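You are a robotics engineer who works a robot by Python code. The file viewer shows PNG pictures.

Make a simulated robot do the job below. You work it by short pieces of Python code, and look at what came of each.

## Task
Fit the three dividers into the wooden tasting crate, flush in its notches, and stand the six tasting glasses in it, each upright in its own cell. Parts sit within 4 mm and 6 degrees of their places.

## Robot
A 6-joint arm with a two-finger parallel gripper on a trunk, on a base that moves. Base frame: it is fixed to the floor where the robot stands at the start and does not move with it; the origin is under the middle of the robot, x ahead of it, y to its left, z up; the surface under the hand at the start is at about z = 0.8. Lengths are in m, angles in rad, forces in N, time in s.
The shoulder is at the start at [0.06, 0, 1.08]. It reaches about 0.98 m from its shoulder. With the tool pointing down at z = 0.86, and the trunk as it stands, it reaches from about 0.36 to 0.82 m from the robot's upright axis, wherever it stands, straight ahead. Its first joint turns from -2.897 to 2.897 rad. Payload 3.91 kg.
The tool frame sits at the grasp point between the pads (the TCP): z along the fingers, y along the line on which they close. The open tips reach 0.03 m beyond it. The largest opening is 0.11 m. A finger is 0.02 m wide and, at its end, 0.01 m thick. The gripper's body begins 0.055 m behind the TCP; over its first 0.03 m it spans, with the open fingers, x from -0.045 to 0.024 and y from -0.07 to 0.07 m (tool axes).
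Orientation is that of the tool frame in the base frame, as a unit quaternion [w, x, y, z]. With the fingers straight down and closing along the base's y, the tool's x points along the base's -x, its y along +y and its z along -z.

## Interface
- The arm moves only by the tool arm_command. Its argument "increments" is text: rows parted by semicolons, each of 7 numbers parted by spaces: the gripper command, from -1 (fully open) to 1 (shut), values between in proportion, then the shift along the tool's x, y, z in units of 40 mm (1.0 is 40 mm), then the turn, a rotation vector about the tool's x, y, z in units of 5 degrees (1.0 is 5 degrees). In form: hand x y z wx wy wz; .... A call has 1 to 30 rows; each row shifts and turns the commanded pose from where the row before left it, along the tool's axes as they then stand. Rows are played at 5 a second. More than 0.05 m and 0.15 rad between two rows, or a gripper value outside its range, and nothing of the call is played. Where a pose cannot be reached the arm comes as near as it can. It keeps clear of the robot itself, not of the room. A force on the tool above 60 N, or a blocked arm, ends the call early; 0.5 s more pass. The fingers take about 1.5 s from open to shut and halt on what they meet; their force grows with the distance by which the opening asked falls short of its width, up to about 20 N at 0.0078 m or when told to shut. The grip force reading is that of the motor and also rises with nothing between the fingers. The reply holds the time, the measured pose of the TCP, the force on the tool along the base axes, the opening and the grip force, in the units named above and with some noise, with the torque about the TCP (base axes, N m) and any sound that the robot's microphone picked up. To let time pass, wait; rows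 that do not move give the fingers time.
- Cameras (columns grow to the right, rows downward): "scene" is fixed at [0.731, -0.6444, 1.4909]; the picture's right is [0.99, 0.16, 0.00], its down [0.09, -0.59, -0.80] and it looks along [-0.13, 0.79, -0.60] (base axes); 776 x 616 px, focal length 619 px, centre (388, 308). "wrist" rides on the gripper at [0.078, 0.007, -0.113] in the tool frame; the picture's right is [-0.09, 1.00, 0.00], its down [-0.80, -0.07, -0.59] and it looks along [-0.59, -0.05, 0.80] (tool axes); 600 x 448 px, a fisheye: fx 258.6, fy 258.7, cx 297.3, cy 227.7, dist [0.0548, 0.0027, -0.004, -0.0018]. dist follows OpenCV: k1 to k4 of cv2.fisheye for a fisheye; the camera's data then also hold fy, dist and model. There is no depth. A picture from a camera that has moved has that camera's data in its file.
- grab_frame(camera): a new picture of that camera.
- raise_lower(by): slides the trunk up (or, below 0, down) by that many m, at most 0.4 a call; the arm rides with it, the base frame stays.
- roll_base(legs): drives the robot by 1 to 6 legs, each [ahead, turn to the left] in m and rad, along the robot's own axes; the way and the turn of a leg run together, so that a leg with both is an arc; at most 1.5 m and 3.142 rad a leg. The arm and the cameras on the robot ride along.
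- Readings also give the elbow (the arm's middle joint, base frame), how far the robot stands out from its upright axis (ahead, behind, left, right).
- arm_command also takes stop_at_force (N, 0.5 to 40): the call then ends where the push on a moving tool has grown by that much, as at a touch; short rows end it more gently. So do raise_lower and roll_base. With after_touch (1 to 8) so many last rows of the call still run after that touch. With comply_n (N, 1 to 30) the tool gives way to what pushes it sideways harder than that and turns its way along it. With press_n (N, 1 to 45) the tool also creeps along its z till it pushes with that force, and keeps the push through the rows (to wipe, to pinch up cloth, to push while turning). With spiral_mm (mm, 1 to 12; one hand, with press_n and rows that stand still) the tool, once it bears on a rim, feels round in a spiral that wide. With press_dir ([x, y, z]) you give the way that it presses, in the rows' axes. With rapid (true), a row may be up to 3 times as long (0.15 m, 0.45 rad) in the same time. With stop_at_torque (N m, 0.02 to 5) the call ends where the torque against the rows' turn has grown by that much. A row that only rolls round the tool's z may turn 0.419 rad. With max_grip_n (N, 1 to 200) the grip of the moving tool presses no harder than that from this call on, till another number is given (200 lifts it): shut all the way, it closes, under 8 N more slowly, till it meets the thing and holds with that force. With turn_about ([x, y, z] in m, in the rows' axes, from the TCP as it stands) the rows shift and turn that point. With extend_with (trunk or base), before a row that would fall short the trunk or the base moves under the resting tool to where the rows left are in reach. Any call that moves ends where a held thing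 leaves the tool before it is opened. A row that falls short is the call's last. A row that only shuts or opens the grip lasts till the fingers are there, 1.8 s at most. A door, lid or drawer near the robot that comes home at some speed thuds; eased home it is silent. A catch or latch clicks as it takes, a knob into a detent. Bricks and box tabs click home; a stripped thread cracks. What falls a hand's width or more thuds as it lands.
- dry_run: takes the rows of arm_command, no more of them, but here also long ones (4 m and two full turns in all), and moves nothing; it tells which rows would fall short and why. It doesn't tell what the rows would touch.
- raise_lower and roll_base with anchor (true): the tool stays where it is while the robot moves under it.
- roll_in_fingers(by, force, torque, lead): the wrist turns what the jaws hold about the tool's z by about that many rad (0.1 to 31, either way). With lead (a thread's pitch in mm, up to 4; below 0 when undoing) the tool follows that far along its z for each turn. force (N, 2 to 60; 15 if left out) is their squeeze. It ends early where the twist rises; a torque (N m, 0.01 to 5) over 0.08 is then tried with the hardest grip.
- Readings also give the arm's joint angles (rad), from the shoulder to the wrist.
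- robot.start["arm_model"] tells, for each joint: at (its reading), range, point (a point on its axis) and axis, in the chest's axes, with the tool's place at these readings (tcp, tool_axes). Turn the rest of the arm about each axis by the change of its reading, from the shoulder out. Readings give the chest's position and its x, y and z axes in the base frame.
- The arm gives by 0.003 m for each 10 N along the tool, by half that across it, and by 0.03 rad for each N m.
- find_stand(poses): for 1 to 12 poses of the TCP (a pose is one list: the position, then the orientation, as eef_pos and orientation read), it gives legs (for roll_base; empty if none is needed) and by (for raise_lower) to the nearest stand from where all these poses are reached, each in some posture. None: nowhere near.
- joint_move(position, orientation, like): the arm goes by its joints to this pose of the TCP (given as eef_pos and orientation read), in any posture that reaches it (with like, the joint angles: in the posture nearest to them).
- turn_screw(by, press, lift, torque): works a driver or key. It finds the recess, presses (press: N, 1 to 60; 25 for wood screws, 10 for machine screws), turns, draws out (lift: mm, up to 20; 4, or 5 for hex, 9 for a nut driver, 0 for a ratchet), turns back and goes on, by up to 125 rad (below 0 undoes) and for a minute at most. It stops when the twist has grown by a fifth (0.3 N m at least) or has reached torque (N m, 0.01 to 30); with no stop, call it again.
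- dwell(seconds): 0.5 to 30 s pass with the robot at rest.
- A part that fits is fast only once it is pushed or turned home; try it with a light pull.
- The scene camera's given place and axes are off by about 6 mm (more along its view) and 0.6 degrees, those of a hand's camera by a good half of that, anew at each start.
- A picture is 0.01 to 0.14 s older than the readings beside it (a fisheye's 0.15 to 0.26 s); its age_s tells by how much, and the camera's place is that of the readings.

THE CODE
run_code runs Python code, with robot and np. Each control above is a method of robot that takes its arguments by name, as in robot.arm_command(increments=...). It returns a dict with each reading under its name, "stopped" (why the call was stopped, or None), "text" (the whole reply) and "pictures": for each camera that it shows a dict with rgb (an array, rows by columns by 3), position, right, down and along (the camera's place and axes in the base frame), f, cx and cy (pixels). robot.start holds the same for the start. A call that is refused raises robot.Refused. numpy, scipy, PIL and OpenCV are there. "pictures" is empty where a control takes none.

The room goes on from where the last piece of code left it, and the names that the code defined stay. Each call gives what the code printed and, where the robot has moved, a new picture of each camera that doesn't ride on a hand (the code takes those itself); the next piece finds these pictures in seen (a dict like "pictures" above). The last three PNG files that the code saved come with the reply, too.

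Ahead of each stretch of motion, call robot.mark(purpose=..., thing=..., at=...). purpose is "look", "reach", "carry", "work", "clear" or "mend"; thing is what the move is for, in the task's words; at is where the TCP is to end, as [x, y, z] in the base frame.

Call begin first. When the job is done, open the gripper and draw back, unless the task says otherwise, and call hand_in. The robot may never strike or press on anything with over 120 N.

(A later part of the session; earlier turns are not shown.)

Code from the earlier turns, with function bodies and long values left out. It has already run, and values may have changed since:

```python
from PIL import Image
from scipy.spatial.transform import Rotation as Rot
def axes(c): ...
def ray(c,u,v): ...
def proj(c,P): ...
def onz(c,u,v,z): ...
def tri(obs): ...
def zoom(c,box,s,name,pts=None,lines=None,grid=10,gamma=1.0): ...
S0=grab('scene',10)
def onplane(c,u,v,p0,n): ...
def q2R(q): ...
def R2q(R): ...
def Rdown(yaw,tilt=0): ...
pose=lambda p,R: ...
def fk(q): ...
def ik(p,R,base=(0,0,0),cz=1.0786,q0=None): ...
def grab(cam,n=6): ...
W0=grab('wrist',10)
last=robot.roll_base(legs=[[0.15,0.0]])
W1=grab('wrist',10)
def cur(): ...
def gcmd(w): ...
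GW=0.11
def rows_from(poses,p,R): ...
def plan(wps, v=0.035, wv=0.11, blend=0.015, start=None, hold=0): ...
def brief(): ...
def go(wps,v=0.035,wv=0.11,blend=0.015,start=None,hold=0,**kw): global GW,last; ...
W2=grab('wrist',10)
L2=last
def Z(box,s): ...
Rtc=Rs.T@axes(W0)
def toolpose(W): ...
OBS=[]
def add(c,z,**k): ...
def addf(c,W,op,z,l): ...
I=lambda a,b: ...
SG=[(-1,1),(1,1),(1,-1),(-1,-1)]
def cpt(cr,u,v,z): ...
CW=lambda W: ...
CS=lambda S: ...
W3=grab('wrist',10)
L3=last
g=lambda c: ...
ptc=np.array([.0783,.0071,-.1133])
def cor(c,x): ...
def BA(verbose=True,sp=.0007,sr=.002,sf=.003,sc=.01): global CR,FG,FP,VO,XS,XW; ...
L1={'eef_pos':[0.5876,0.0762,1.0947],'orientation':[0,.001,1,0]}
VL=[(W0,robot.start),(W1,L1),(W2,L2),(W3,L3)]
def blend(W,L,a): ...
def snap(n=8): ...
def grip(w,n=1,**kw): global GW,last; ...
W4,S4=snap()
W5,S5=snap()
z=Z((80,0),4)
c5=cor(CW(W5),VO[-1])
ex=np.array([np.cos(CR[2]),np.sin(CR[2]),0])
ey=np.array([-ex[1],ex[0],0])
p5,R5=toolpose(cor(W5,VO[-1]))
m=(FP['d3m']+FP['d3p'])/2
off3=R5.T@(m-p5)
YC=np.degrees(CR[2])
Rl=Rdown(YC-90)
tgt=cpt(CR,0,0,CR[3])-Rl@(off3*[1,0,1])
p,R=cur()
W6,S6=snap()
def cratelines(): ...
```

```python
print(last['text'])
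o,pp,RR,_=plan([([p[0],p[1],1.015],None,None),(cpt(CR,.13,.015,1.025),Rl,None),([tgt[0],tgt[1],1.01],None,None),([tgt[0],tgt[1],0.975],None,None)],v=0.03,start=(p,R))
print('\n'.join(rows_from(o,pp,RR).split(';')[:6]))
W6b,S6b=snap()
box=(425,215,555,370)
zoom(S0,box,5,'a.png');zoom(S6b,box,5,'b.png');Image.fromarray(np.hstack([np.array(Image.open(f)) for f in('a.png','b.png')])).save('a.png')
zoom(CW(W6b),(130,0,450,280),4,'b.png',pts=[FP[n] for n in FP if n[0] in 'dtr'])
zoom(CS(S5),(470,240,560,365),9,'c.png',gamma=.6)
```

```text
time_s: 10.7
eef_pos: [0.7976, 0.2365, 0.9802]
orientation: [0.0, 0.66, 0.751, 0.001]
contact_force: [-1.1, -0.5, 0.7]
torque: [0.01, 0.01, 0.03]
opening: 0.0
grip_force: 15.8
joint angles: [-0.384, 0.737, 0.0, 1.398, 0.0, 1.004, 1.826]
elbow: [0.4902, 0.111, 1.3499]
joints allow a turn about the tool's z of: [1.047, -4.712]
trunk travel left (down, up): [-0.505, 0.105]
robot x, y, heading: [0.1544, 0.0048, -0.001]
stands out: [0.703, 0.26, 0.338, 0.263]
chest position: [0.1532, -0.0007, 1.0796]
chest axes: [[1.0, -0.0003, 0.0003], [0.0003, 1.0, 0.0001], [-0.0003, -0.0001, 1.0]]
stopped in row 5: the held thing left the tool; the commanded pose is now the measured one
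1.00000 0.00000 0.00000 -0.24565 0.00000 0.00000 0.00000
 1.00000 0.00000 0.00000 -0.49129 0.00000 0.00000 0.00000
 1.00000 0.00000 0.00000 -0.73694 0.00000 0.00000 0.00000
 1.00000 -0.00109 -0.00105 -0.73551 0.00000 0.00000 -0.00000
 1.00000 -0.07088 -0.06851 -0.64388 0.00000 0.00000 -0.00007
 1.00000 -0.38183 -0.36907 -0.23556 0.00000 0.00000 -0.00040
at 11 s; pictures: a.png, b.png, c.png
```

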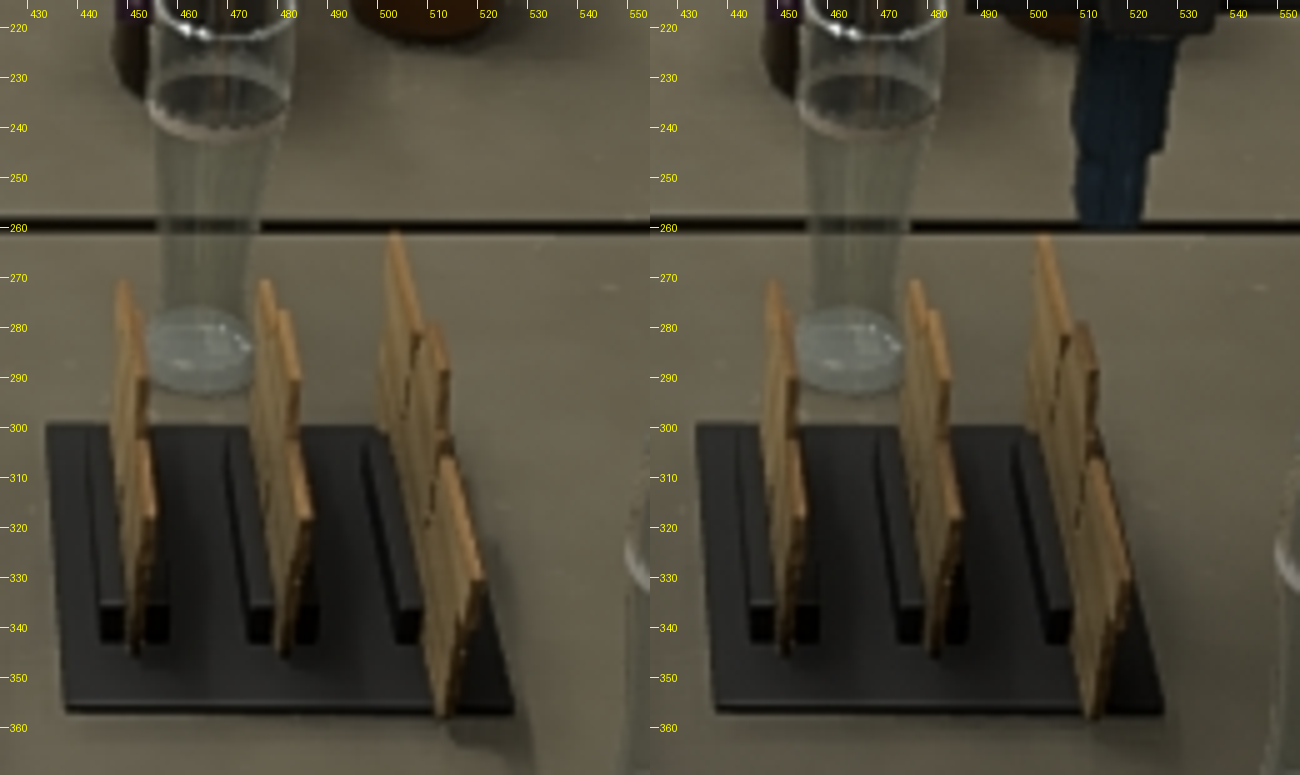

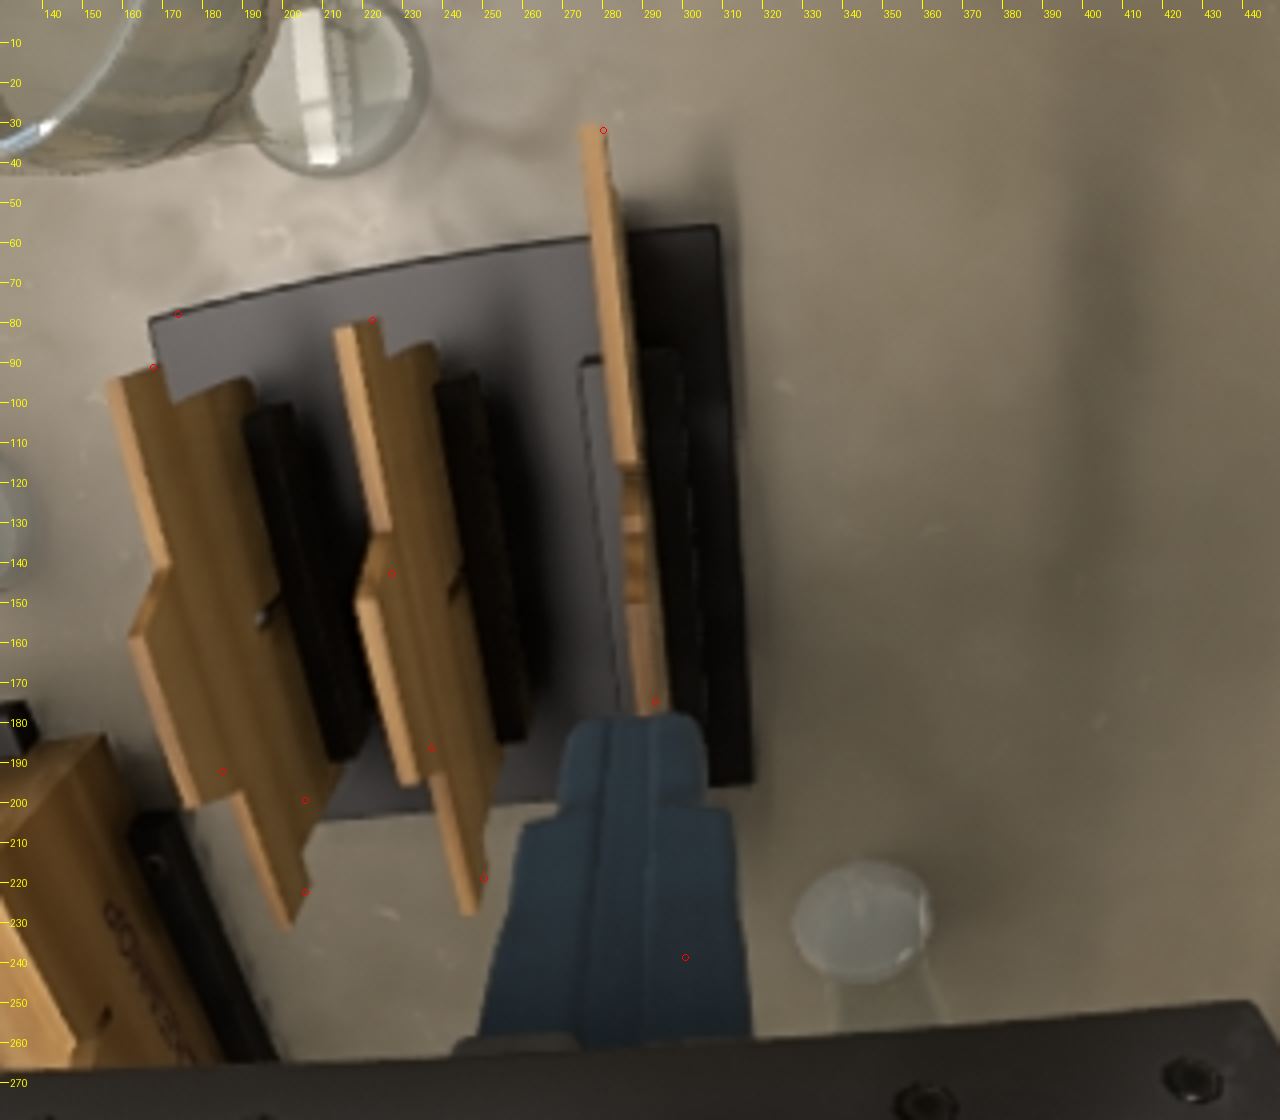

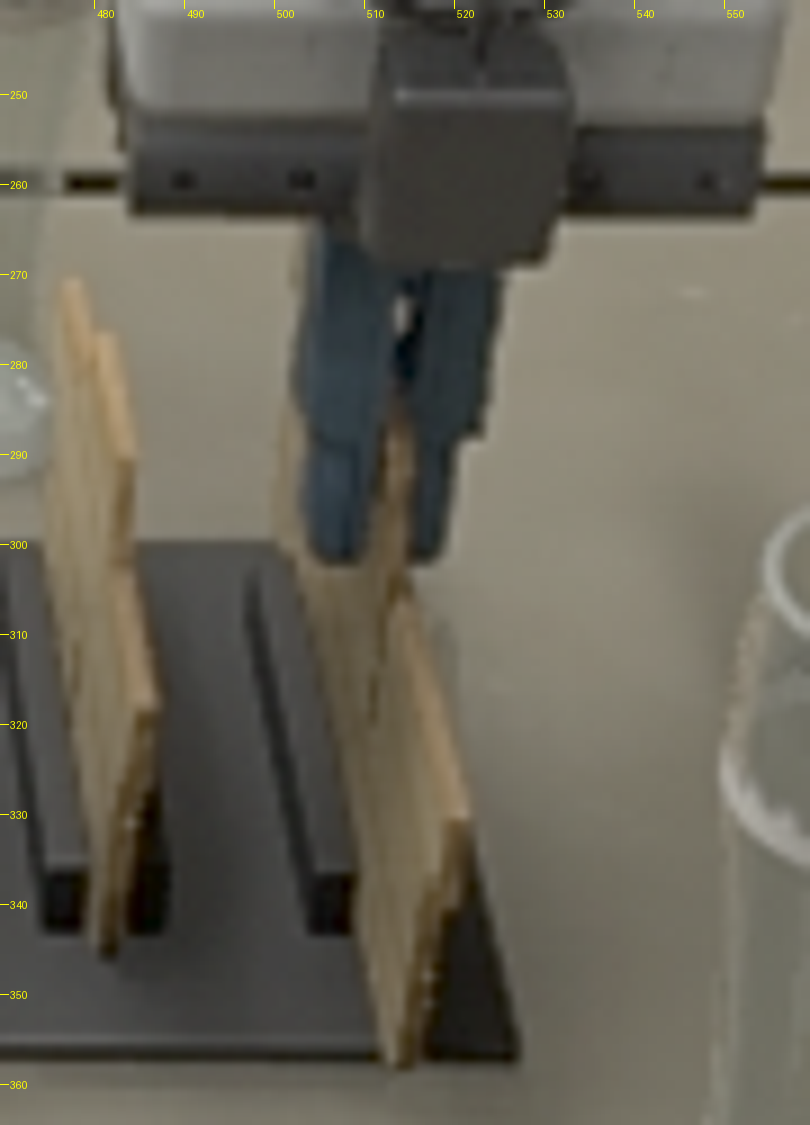

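```python
CMD=cur()
def go(wps,v=0.035,wv=0.11,blend=0.015,hold=0,**kw):
    global last,GW,CMD
    out,p,R,g=plan(wps,v,wv,blend,CMD,hold); assert len(out)<=30,len(out)
    last=robot.arm_command(increments=rows_from(out,p,R),**kw);GW=g;brief()
    CMD=cur() if (last['stopped'] or 'press_n' in kw or 'comply_n' in kw) else (out[-1][0],out[-1][1])
    print('   err mm',(cur()[0]-CMD[0])*1000)
robot.mark(purpose='mend',thing='long divider',at=[0.7985,0.2374,0.876])
go([([0.7985,0.2374,0.955],Rl,0.026),([0.7985,0.2374,0.876],None,None)],v=0.016,hold=2)
W7,S7=snap()
grip(0,2)
W8,S8=snap()
go([([0.7985,0.2374,0.900],None,None)],v=0.004,hold=2,stop_at_force=12)
W9,S9=snap()
zoom(CW(W7),(80,0,400,280),4,'a.png',pts=[FP[n] for n in FP if n[0] in 'dt'])
zoom(CW(W8),(80,0,400,280),4,'b.png',pts=[FP[n] for n in FP if n[0] in 'dt'])
zoom(CW(W9),(80,0,400,280),4,'c.png',pts=[FP[n] for n in FP if n[0] in 'dt'])
```

```text
t 12.9 p [0.799  0.2378 0.8756] ypr [-82.62   0.08   0.09] F [-0.7, 0.1, -0.3] T [-0.01, 0.03, -0.01] open 0.026 grip 0.1 stop None
   > mean force: [-0.15, -0.08, -0.11]
   > joints allow a turn about the tool's z of: [1.047, -4.712]
   err mm [ 0.5  0.4 -0.4]
t 13.9 p [0.7993 0.2379 0.8752] ypr [-82.62   0.08   0.09] F [-0.8, -0.7, -0.5] T [0.03, 0.0, 0.0] open 0.0036 grip 19.8 stop None
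   > mean force: [0.11, 0.04, 0.29]
   > joints allow a turn about the tool's z of: [1.047, -4.712]
t 16.3 p [0.799  0.2365 0.8994] ypr [-82.62   0.08   0.09] F [-0.8, -0.3, -0.2] T [-0.04, 0.02, -0.03] open 0.0036 grip 20.2 stop None
   > mean force: [-0.03, -0.08, -0.18]
   > joints allow a turn about the tool's z of: [1.047, -4.712]
   err mm [ 0.5 -0.9 -0.6]
at 16 s; pictures: scene, a.png, b.png, c.png
```

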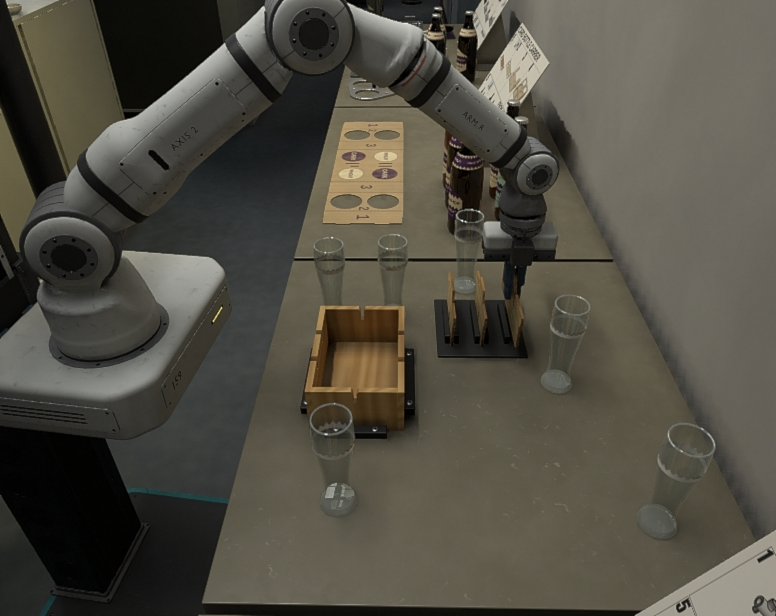

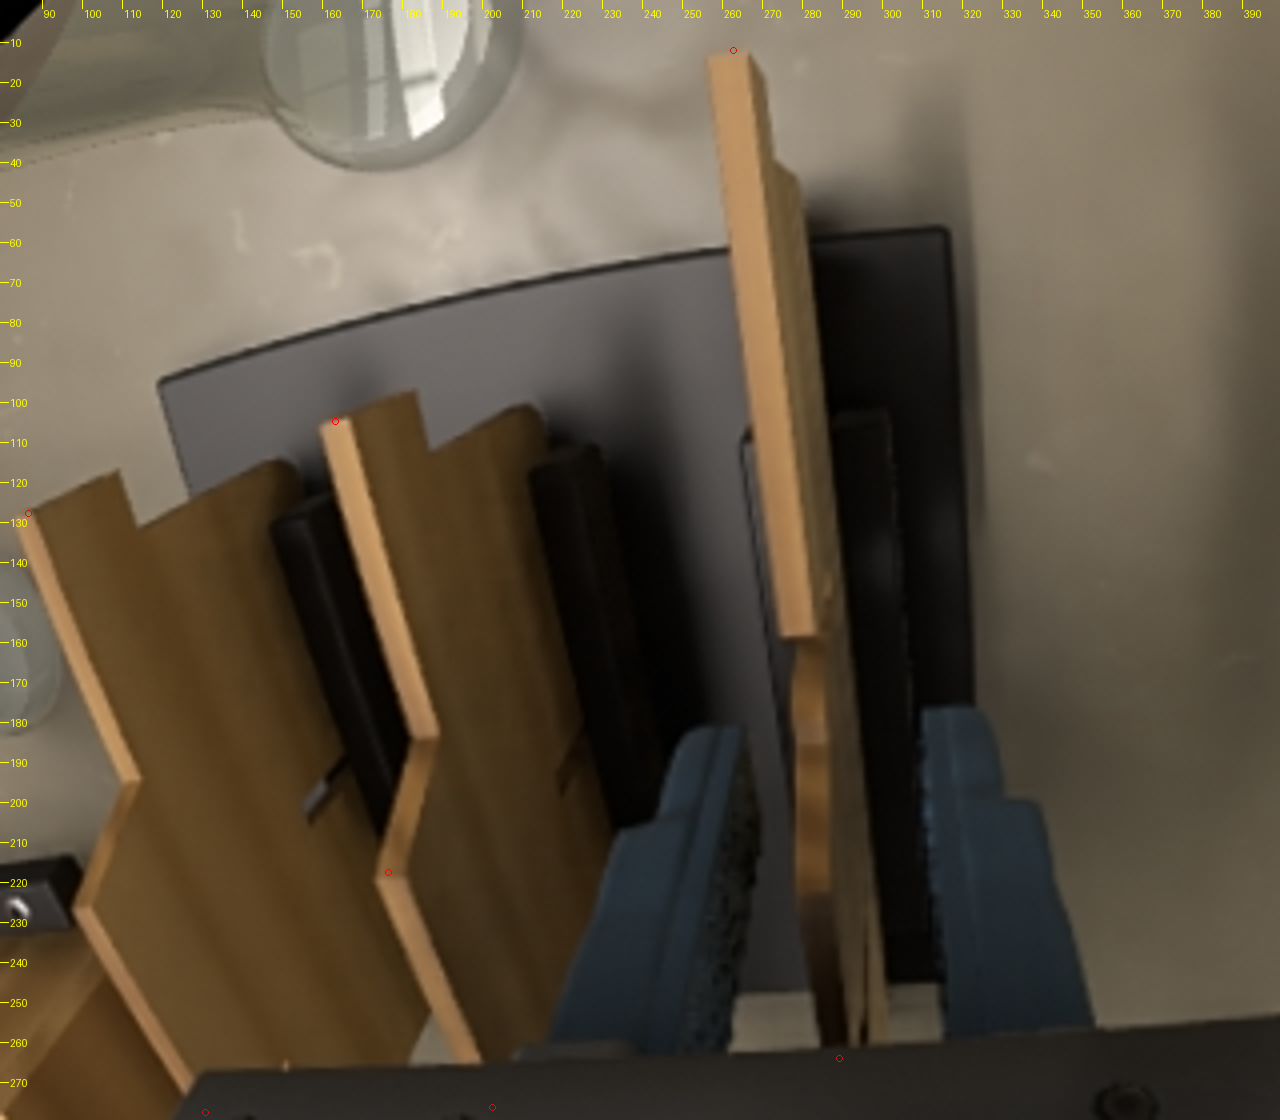

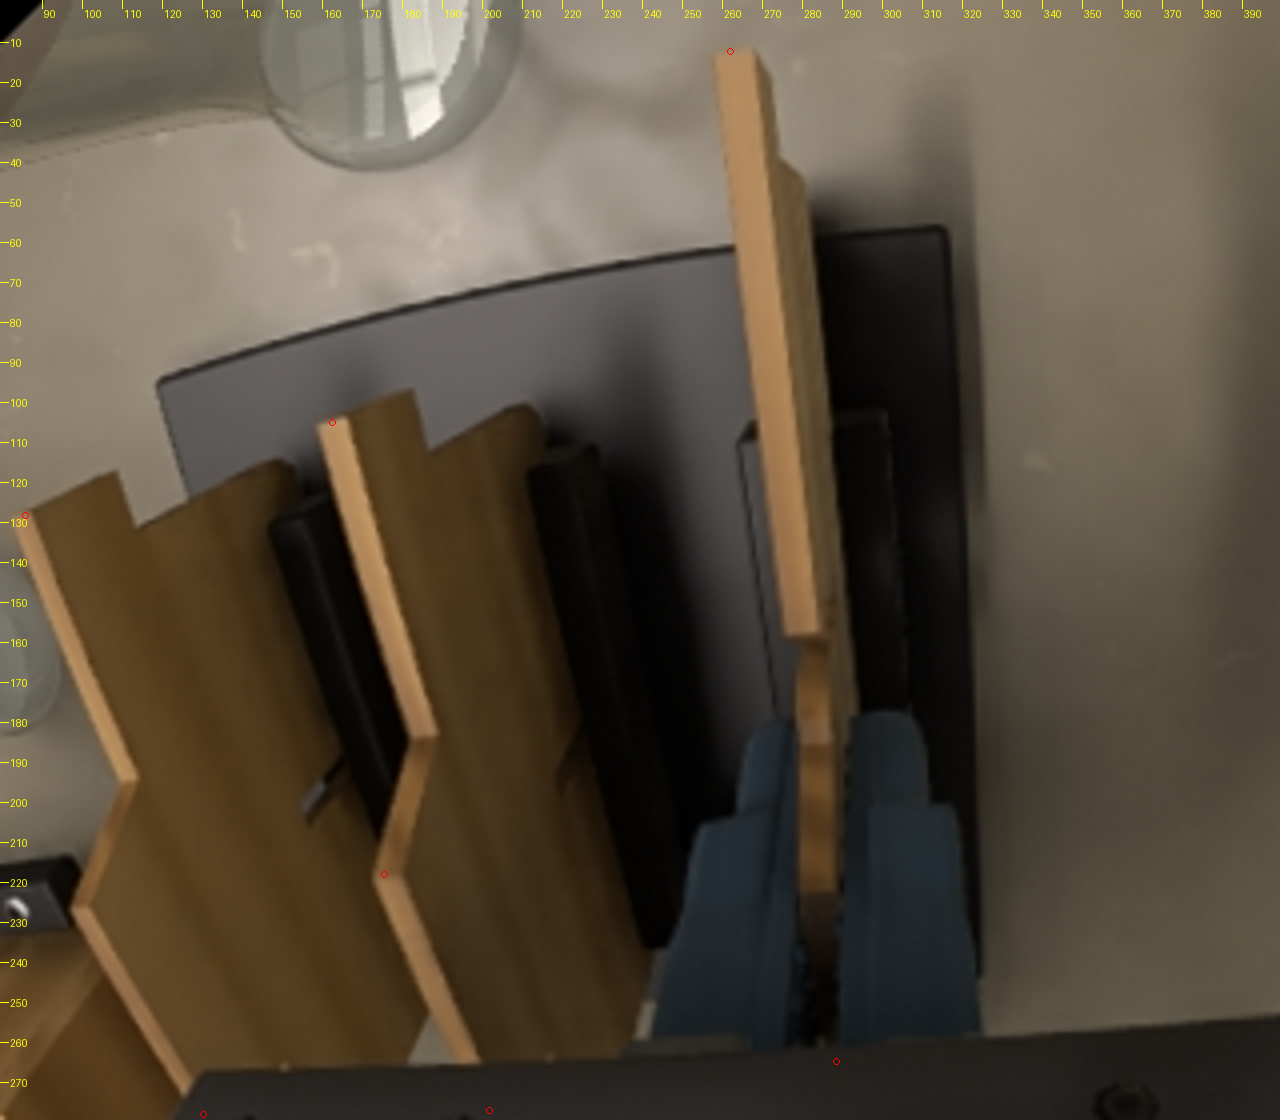

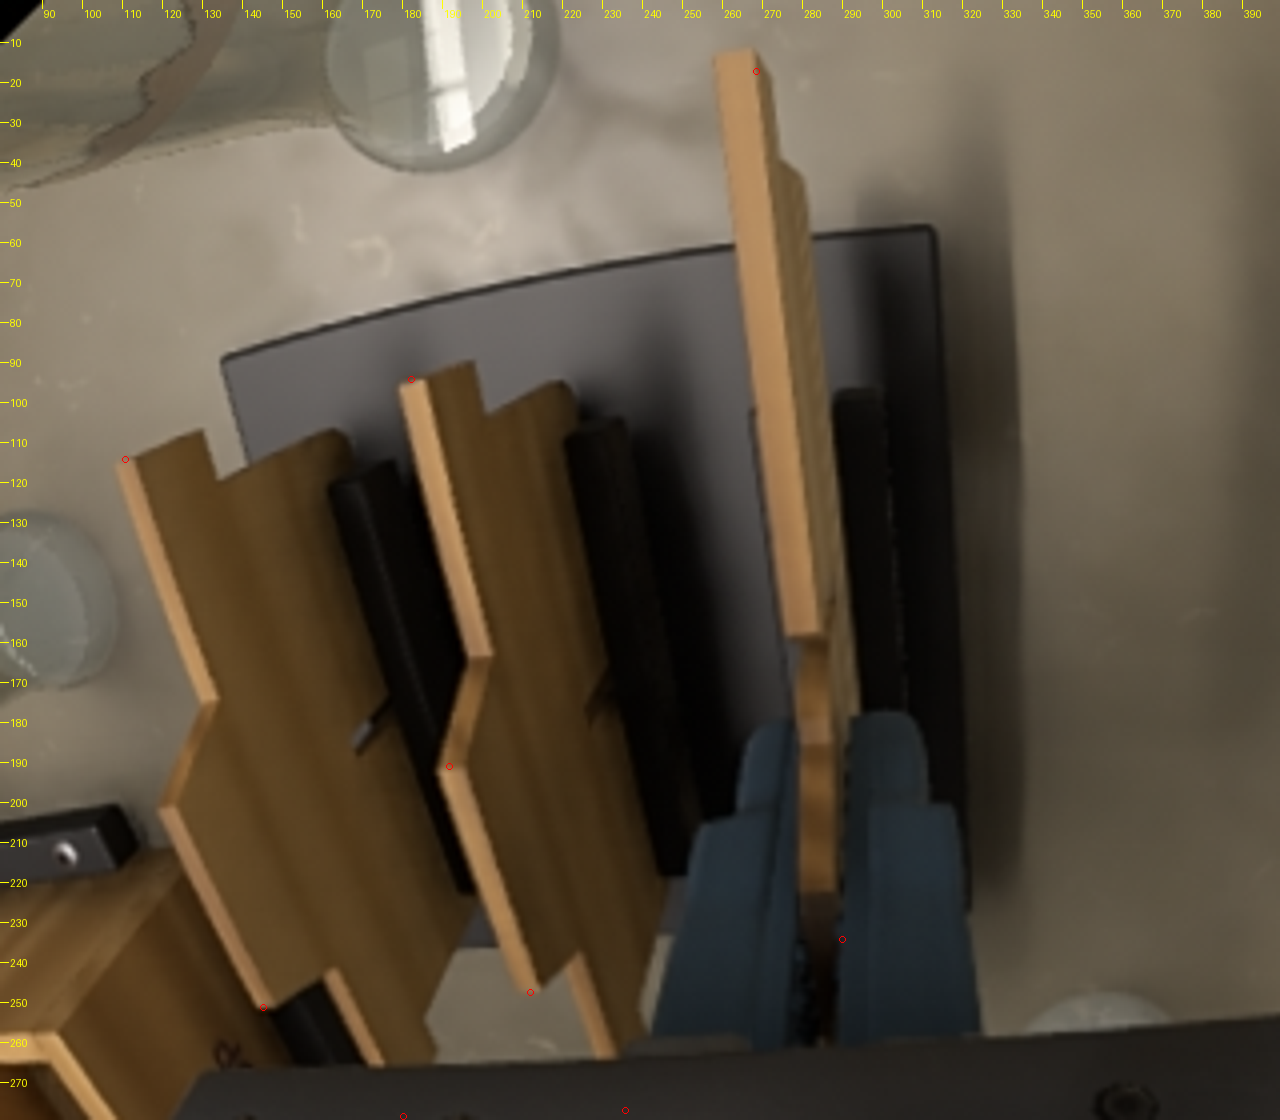

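```python
z=Z((80,0),4)
add(W7,z,d2p=(334,421),d1p=(23,514),t2p=(391,880),rk0=(157,381),sNe=(15,908))
add(W9,z,d2p=(411,381),d1p=(122,460),t1m=(266,1006),t2m=(532,992),t2p=(450,771),rk0=(220,358),sNe=(65,855),o1=(56,1033))
tgt=cpt(CR,0,0,0.8775)
robot.mark(purpose='carry',thing='long divider',at=[float(x) for x in tgt])
p=CMD[0]
go([([p[0],p[1],1.0],None,None),(cpt(CR,.13,.012,1.005),Rl,None),([tgt[0],tgt[1],0.995],None,None),([tgt[0],tgt[1],0.958],None,None)],v=0.028,hold=2)
W10,S10=snap();print(toolpose(W10)[0])
zoom(CW(W10),(130,0,450,280),4,'a.png',lines=cratelines())
zoom(CS(S10),(295,230,425,420),6,'b.png')
```

```text
t 20.7 p [0.569  0.0649 0.9568] ypr [-82.62   0.08   0.09] F [-0.1, -0.4, -1.0] T [0.0, 0.01, -0.02] open 0.0036 grip 20.1 stop None
   > mean force: [0.48, -0.03, -0.74]
   > joints allow a turn about the tool's z of: [1.396, -4.538]
   err mm [ 0.7733 -0.5751 -1.2   ]
[0.5684 0.0653 0.9572]
at 21 s; pictures: scene, a.png, b.png
```

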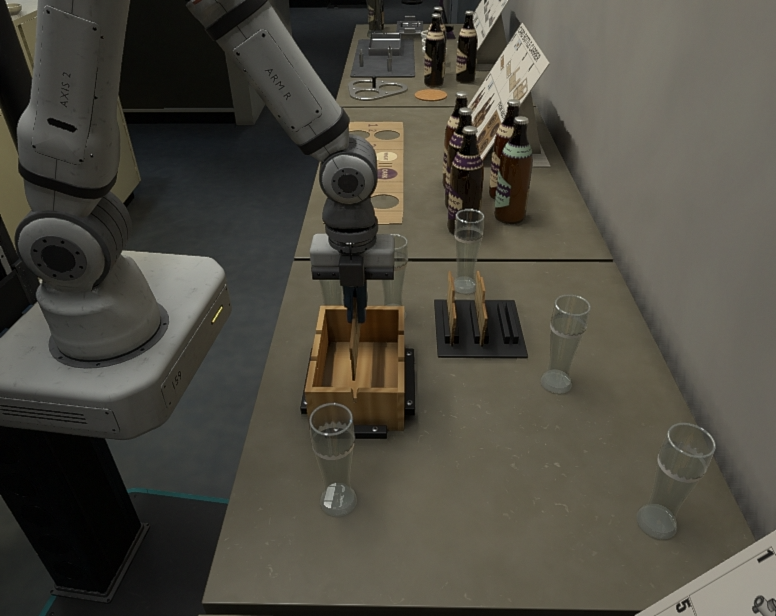

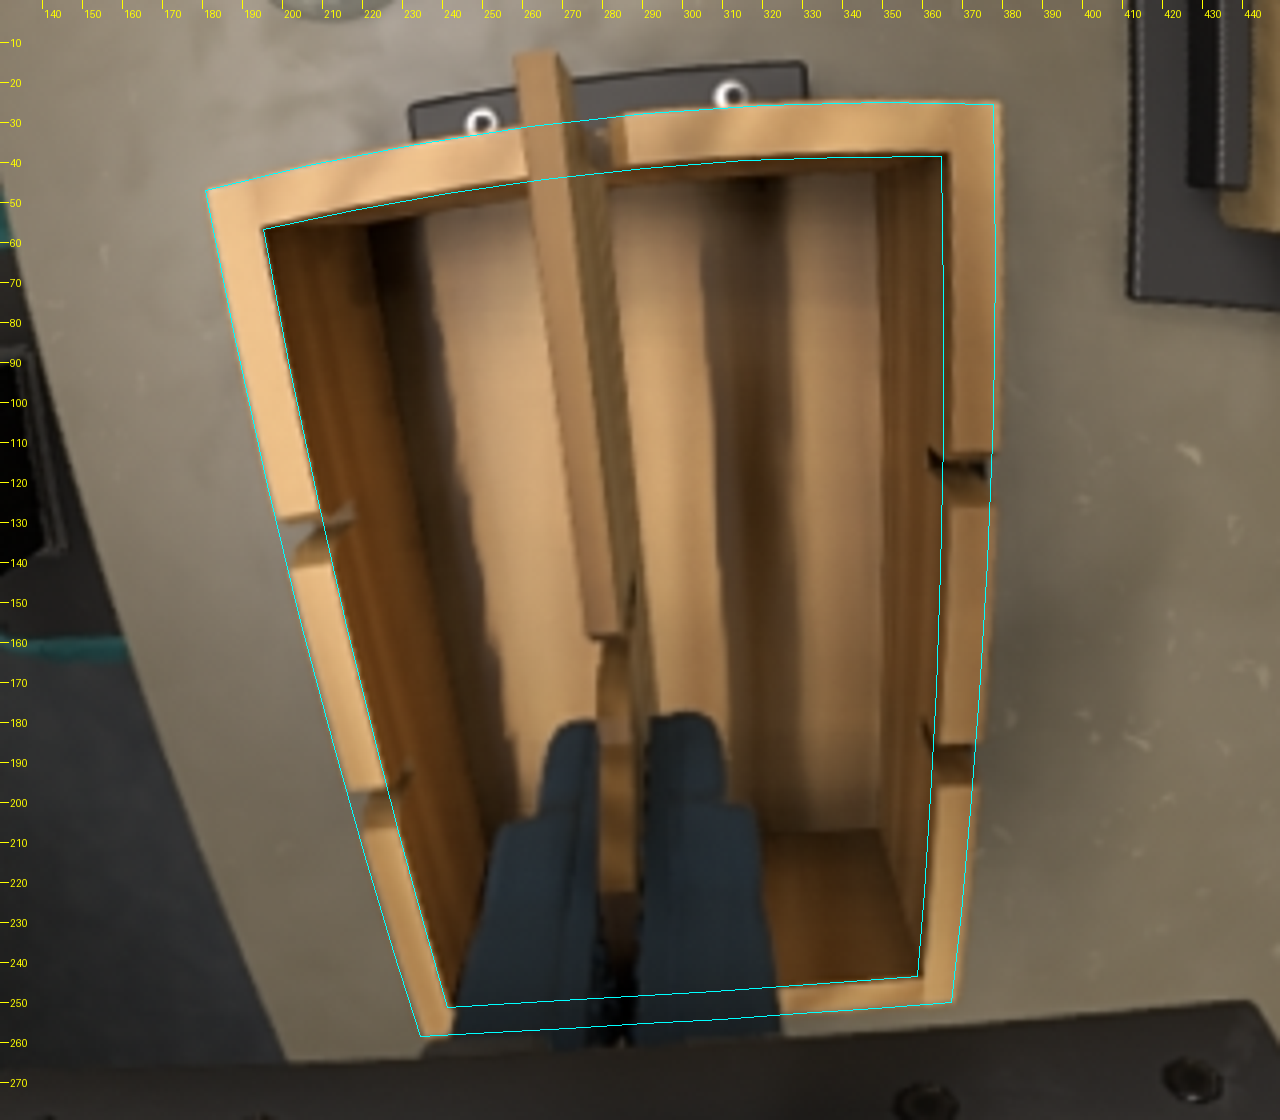

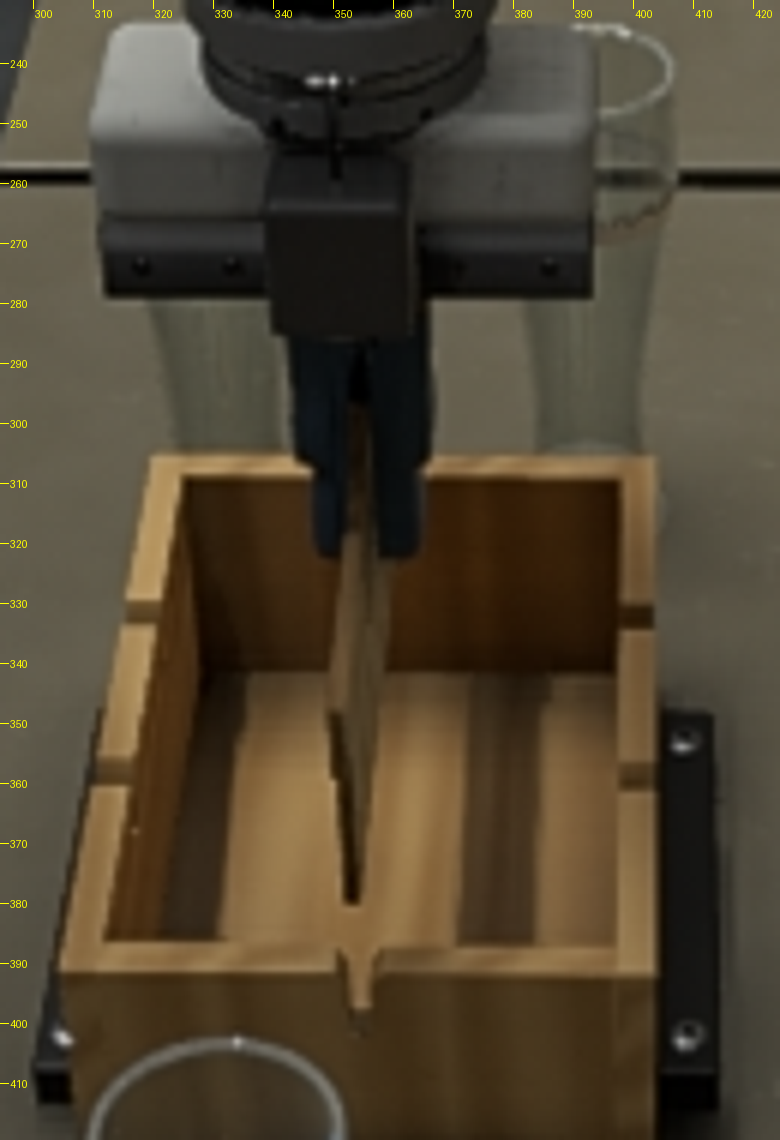

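```python
z=Z((130,0),4)
add(W10,z,o0=(205,188),o1=(1001,101),o2=(958,1003),o3=(423,1038),i0=(263,229),i1=(949,153),i2=(924,976),sNw=(482,123),sNe=(731,96))
BA(sp=.0005,sr=.002,sf=.001,sc=.003)
def VW(W):
    views=list({id(c):1 for c,n,u in OBS if c.get('model')})
    return cor(CW(W),VO[views.index(id(W))]) if id(W) in views else CW(W)
def uv(P):
    d=np.array(P)[:2]-CR[:2];c,s=np.cos(CR[2]),np.sin(CR[2]);return np.array([c*d[0]+s*d[1],-s*d[0]+c*d[1],P[2]])
c=VW(W10)
print('div end',uv(onz(c,*z(534,51),.9562)),'slot',uv(onz(c,*z(604,634),.9562)),'tab',uv(onz(c,*z(618,892),.9762)))
for n,l in dict(NW=[(297,516),(311,566)],NE=[(974,451),(973,504)],SW=[(369,790),(382,827)],SE=[(961,744),(957,785)]).items():
    P=[uv(onz(c,*z(*q),CR[3])) for q in l];print(n,np.mean(P,0),P[0][1]-P[1][1])
ex=np.array([np.cos(CR[2]),np.sin(CR[2]),0]);ey=np.array([-ex[1],ex[0],0])
zs=Z((295,230),6);cs_=CS(S10)
print('near top',uv(onplane(cs_,*zs(336,712),cpt(CR,0,-.1,0),ey)),'near bottom',uv(onplane(cs_,*zs(352,903),cpt(CR,0,-.088,0),ey)),'notch',uv(onplane(cs_,*Z((295,295),8)(481,815),cpt(CR,0,-.095,0),ey)))
```

```text
cost 68.65014191985982 rms 0.6739530883959416
XS [-0.0042  0.0004  0.0123 -0.0022  0.0005  0.0119  0.0002 -0.0001 -0.0001]
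XW [ 0.0047 -0.0001 -0.0003 -0.0034  0.0015 -0.0039 -0.0005 -0.0003 -0.0011]
CR [0.5686 0.0654 0.1299 0.8766 0.1384 0.2004 0.0096 0.7994] 7.4423384575645235 [0.0003 0.0004 0.0017 0.0011 0.0003 0.0003 0.0001 0.0012]
FG [0.0095 0.0299 0.0009]
[[ 0.0001  0.0004 -0.0002 -0.001   0.0011  0.0003]
 [-0.      0.0001  0.0001 -0.0011  0.0002  0.0004]
 [-0.0004  0.001  -0.0005  0.0013 -0.0037 -0.001 ]
 [-0.0002 -0.      0.0002  0.0005 -0.0012 -0.0022]
 [ 0.0007 -0.     -0.0006  0.0027  0.0016  0.0012]
 [-0.0005 -0.0004  0.0006 -0.0012  0.0011 -0.0008]
 [ 0.0001 -0.     -0.0003 -0.0011 -0.0003  0.0003]
 [-0.0003 -0.0003  0.0007 -0.0005 -0.0014  0.0012]]
[(73, 't2p', [-0.4, 3.3]), (78, 'd1p', [-2.3, 0.4])]
1 [0.6991 0.2241 0.8745] 0.1377435246979146 97.63874447405685
2 [0.7488 0.2305 0.8744] 0.13838298266599902 97.5264917858911
3 [0.7986 0.2372 0.8743] 0.20014079896765224 97.37857648996135
div end [-0.0004  0.0983  0.9562] slot [-0.0004  0.0344  0.9562] tab [-0.0005  0.0117  0.9762]
NW [-0.0647  0.0307  0.8766] 0.010450155144150597
NE [0.0643 0.0312 0.8766] 0.010351121418169011
SW [-0.0641 -0.0309  0.8766] 0.009701523643994122
SE [ 0.0642 -0.0311  0.8766] 0.010093318679440487
near top [-0.0014 -0.1     0.9558] near bottom [-0.0016 -0.088   0.8873] notch [-0.0002 -0.095   0.8624]
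at 21 s; pictures: none, as the robot has not moved
```

```python
p=CMD[0]+ex*.0007+ey*.0014
go([([p[0],p[1],0.950],Rdown(7.45-90),None),([p[0],p[1],0.902],None,None)],v=0.005,blend=.002,hold=2,stop_at_force=6)
W11,S11=snap();print(toolpose(W11)[0])
zoom(CW(W11),(130,0,450,280),4,'a.png',lines=cratelines())
zoom(CS(S11),(320,330,390,420),10,'b.png')
```

```text
t 24.1 p [0.5704 0.0657 0.9019] ypr [-82.62   0.08   0.09] F [0.1, -0.1, -0.8] T [0.03, -0.02, -0.02] open 0.0036 grip 19.9 stop None
   > mean force: [-0.25, 0.09, -0.23]
   > joints allow a turn about the tool's z of: [1.396, -4.538]
   err mm [ 1.6605 -1.254  -0.1   ]
[0.5701 0.0667 0.9018]
at 24 s; pictures: scene, a.png, b.png
```

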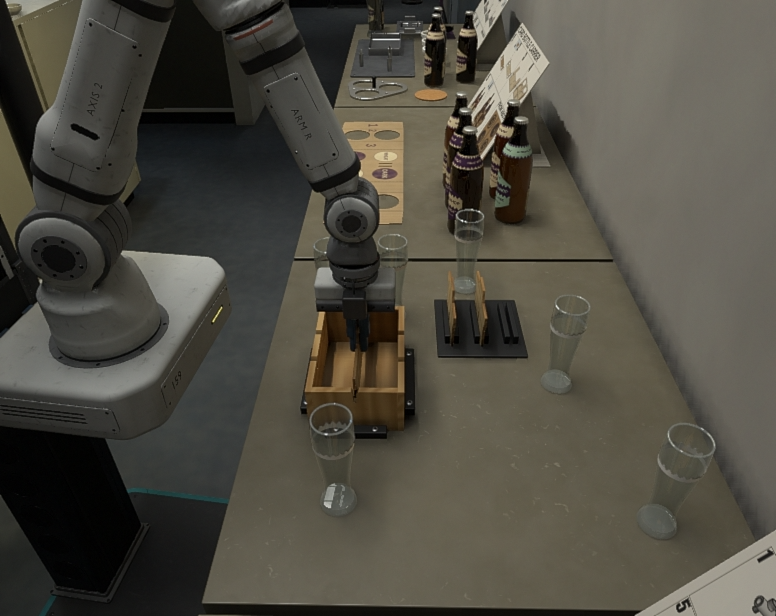

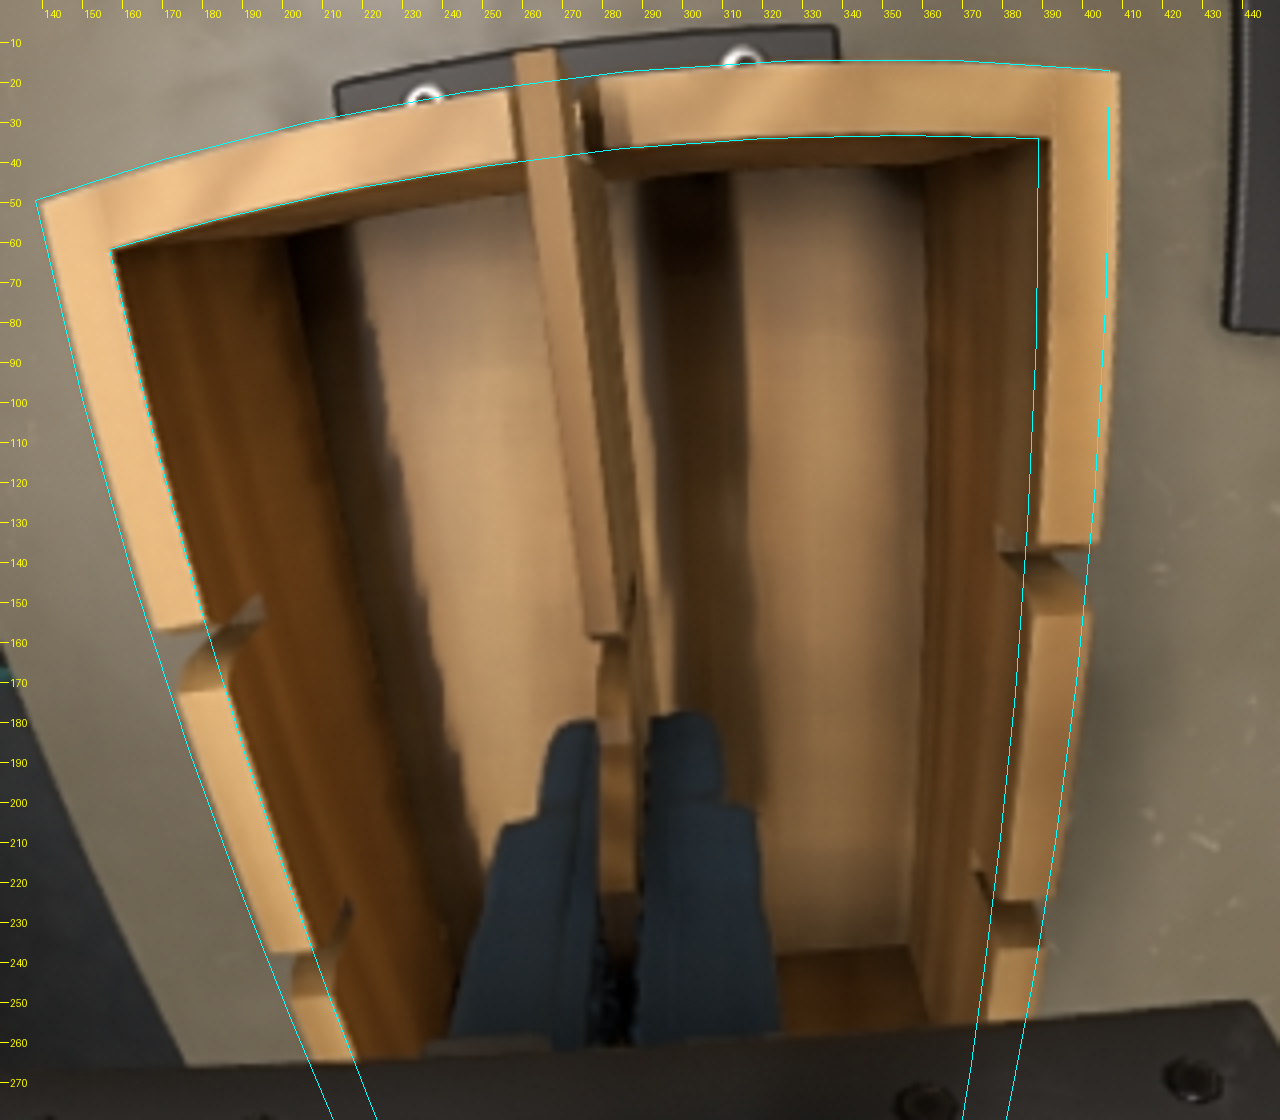

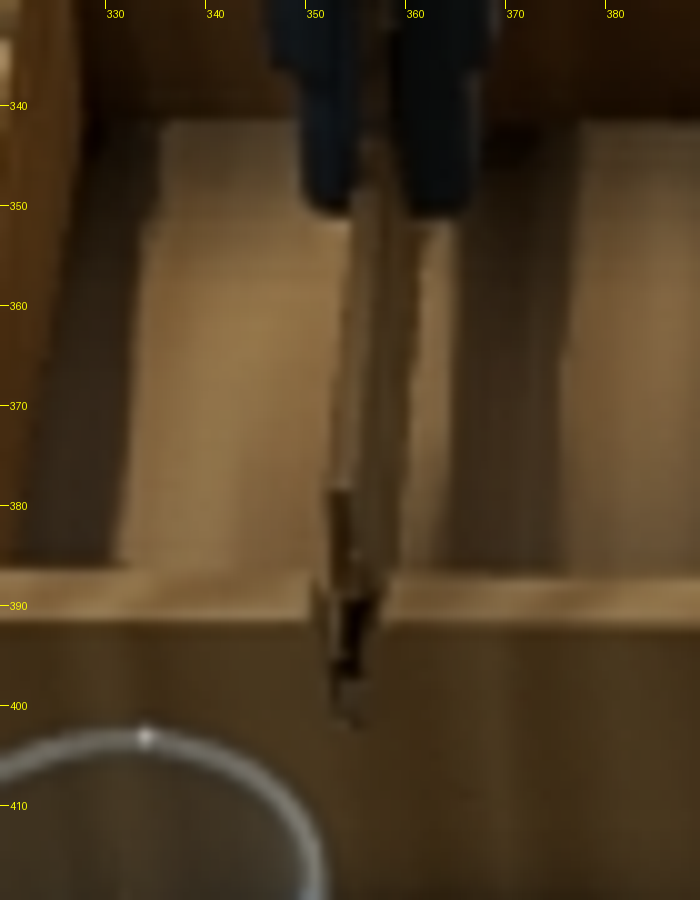

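```python
add(W11,Z((130,0),4),o0=(40,203),o1=(1119,71),i0=(111,251),i1=(1051,139))
robot.mark(purpose='work',thing='long divider',at=[float(x) for x in tgt])
p=CMD[0]
go([([p[0],p[1],0.872],None,None)],v=0.003,hold=2,stop_at_force=9)
W12,S12=snap();print(toolpose(W12)[0])
zoom(CW(W12),(130,0,450,280),4,'a.png',lines=cratelines())
zoom(CS(S12),(320,330,390,420),10,'b.png')
```

```text
t 27.0 p [0.5696 0.0677 0.8765] ypr [-82.62   0.08   0.09] F [0.3, 0.3, 1.6] T [-0.01, -0.04, 0.04] open 0.0036 grip 20.5 stop stopped in row 12: the force on the tool changed by as much as was asked; the commanded pose now lies on the row's line, as far along as the tool got
   > joints allow a turn about the tool's z of: [1.396, -4.538]
   > stopped in row 12: the force on the tool changed by as much as was asked; the commanded pose now lies on the row's line, as far along as the tool got
   err mm [0. 0. 0.]
[0.5692 0.068  0.8763]
at 27 s; pictures: scene, a.png, b.png
```

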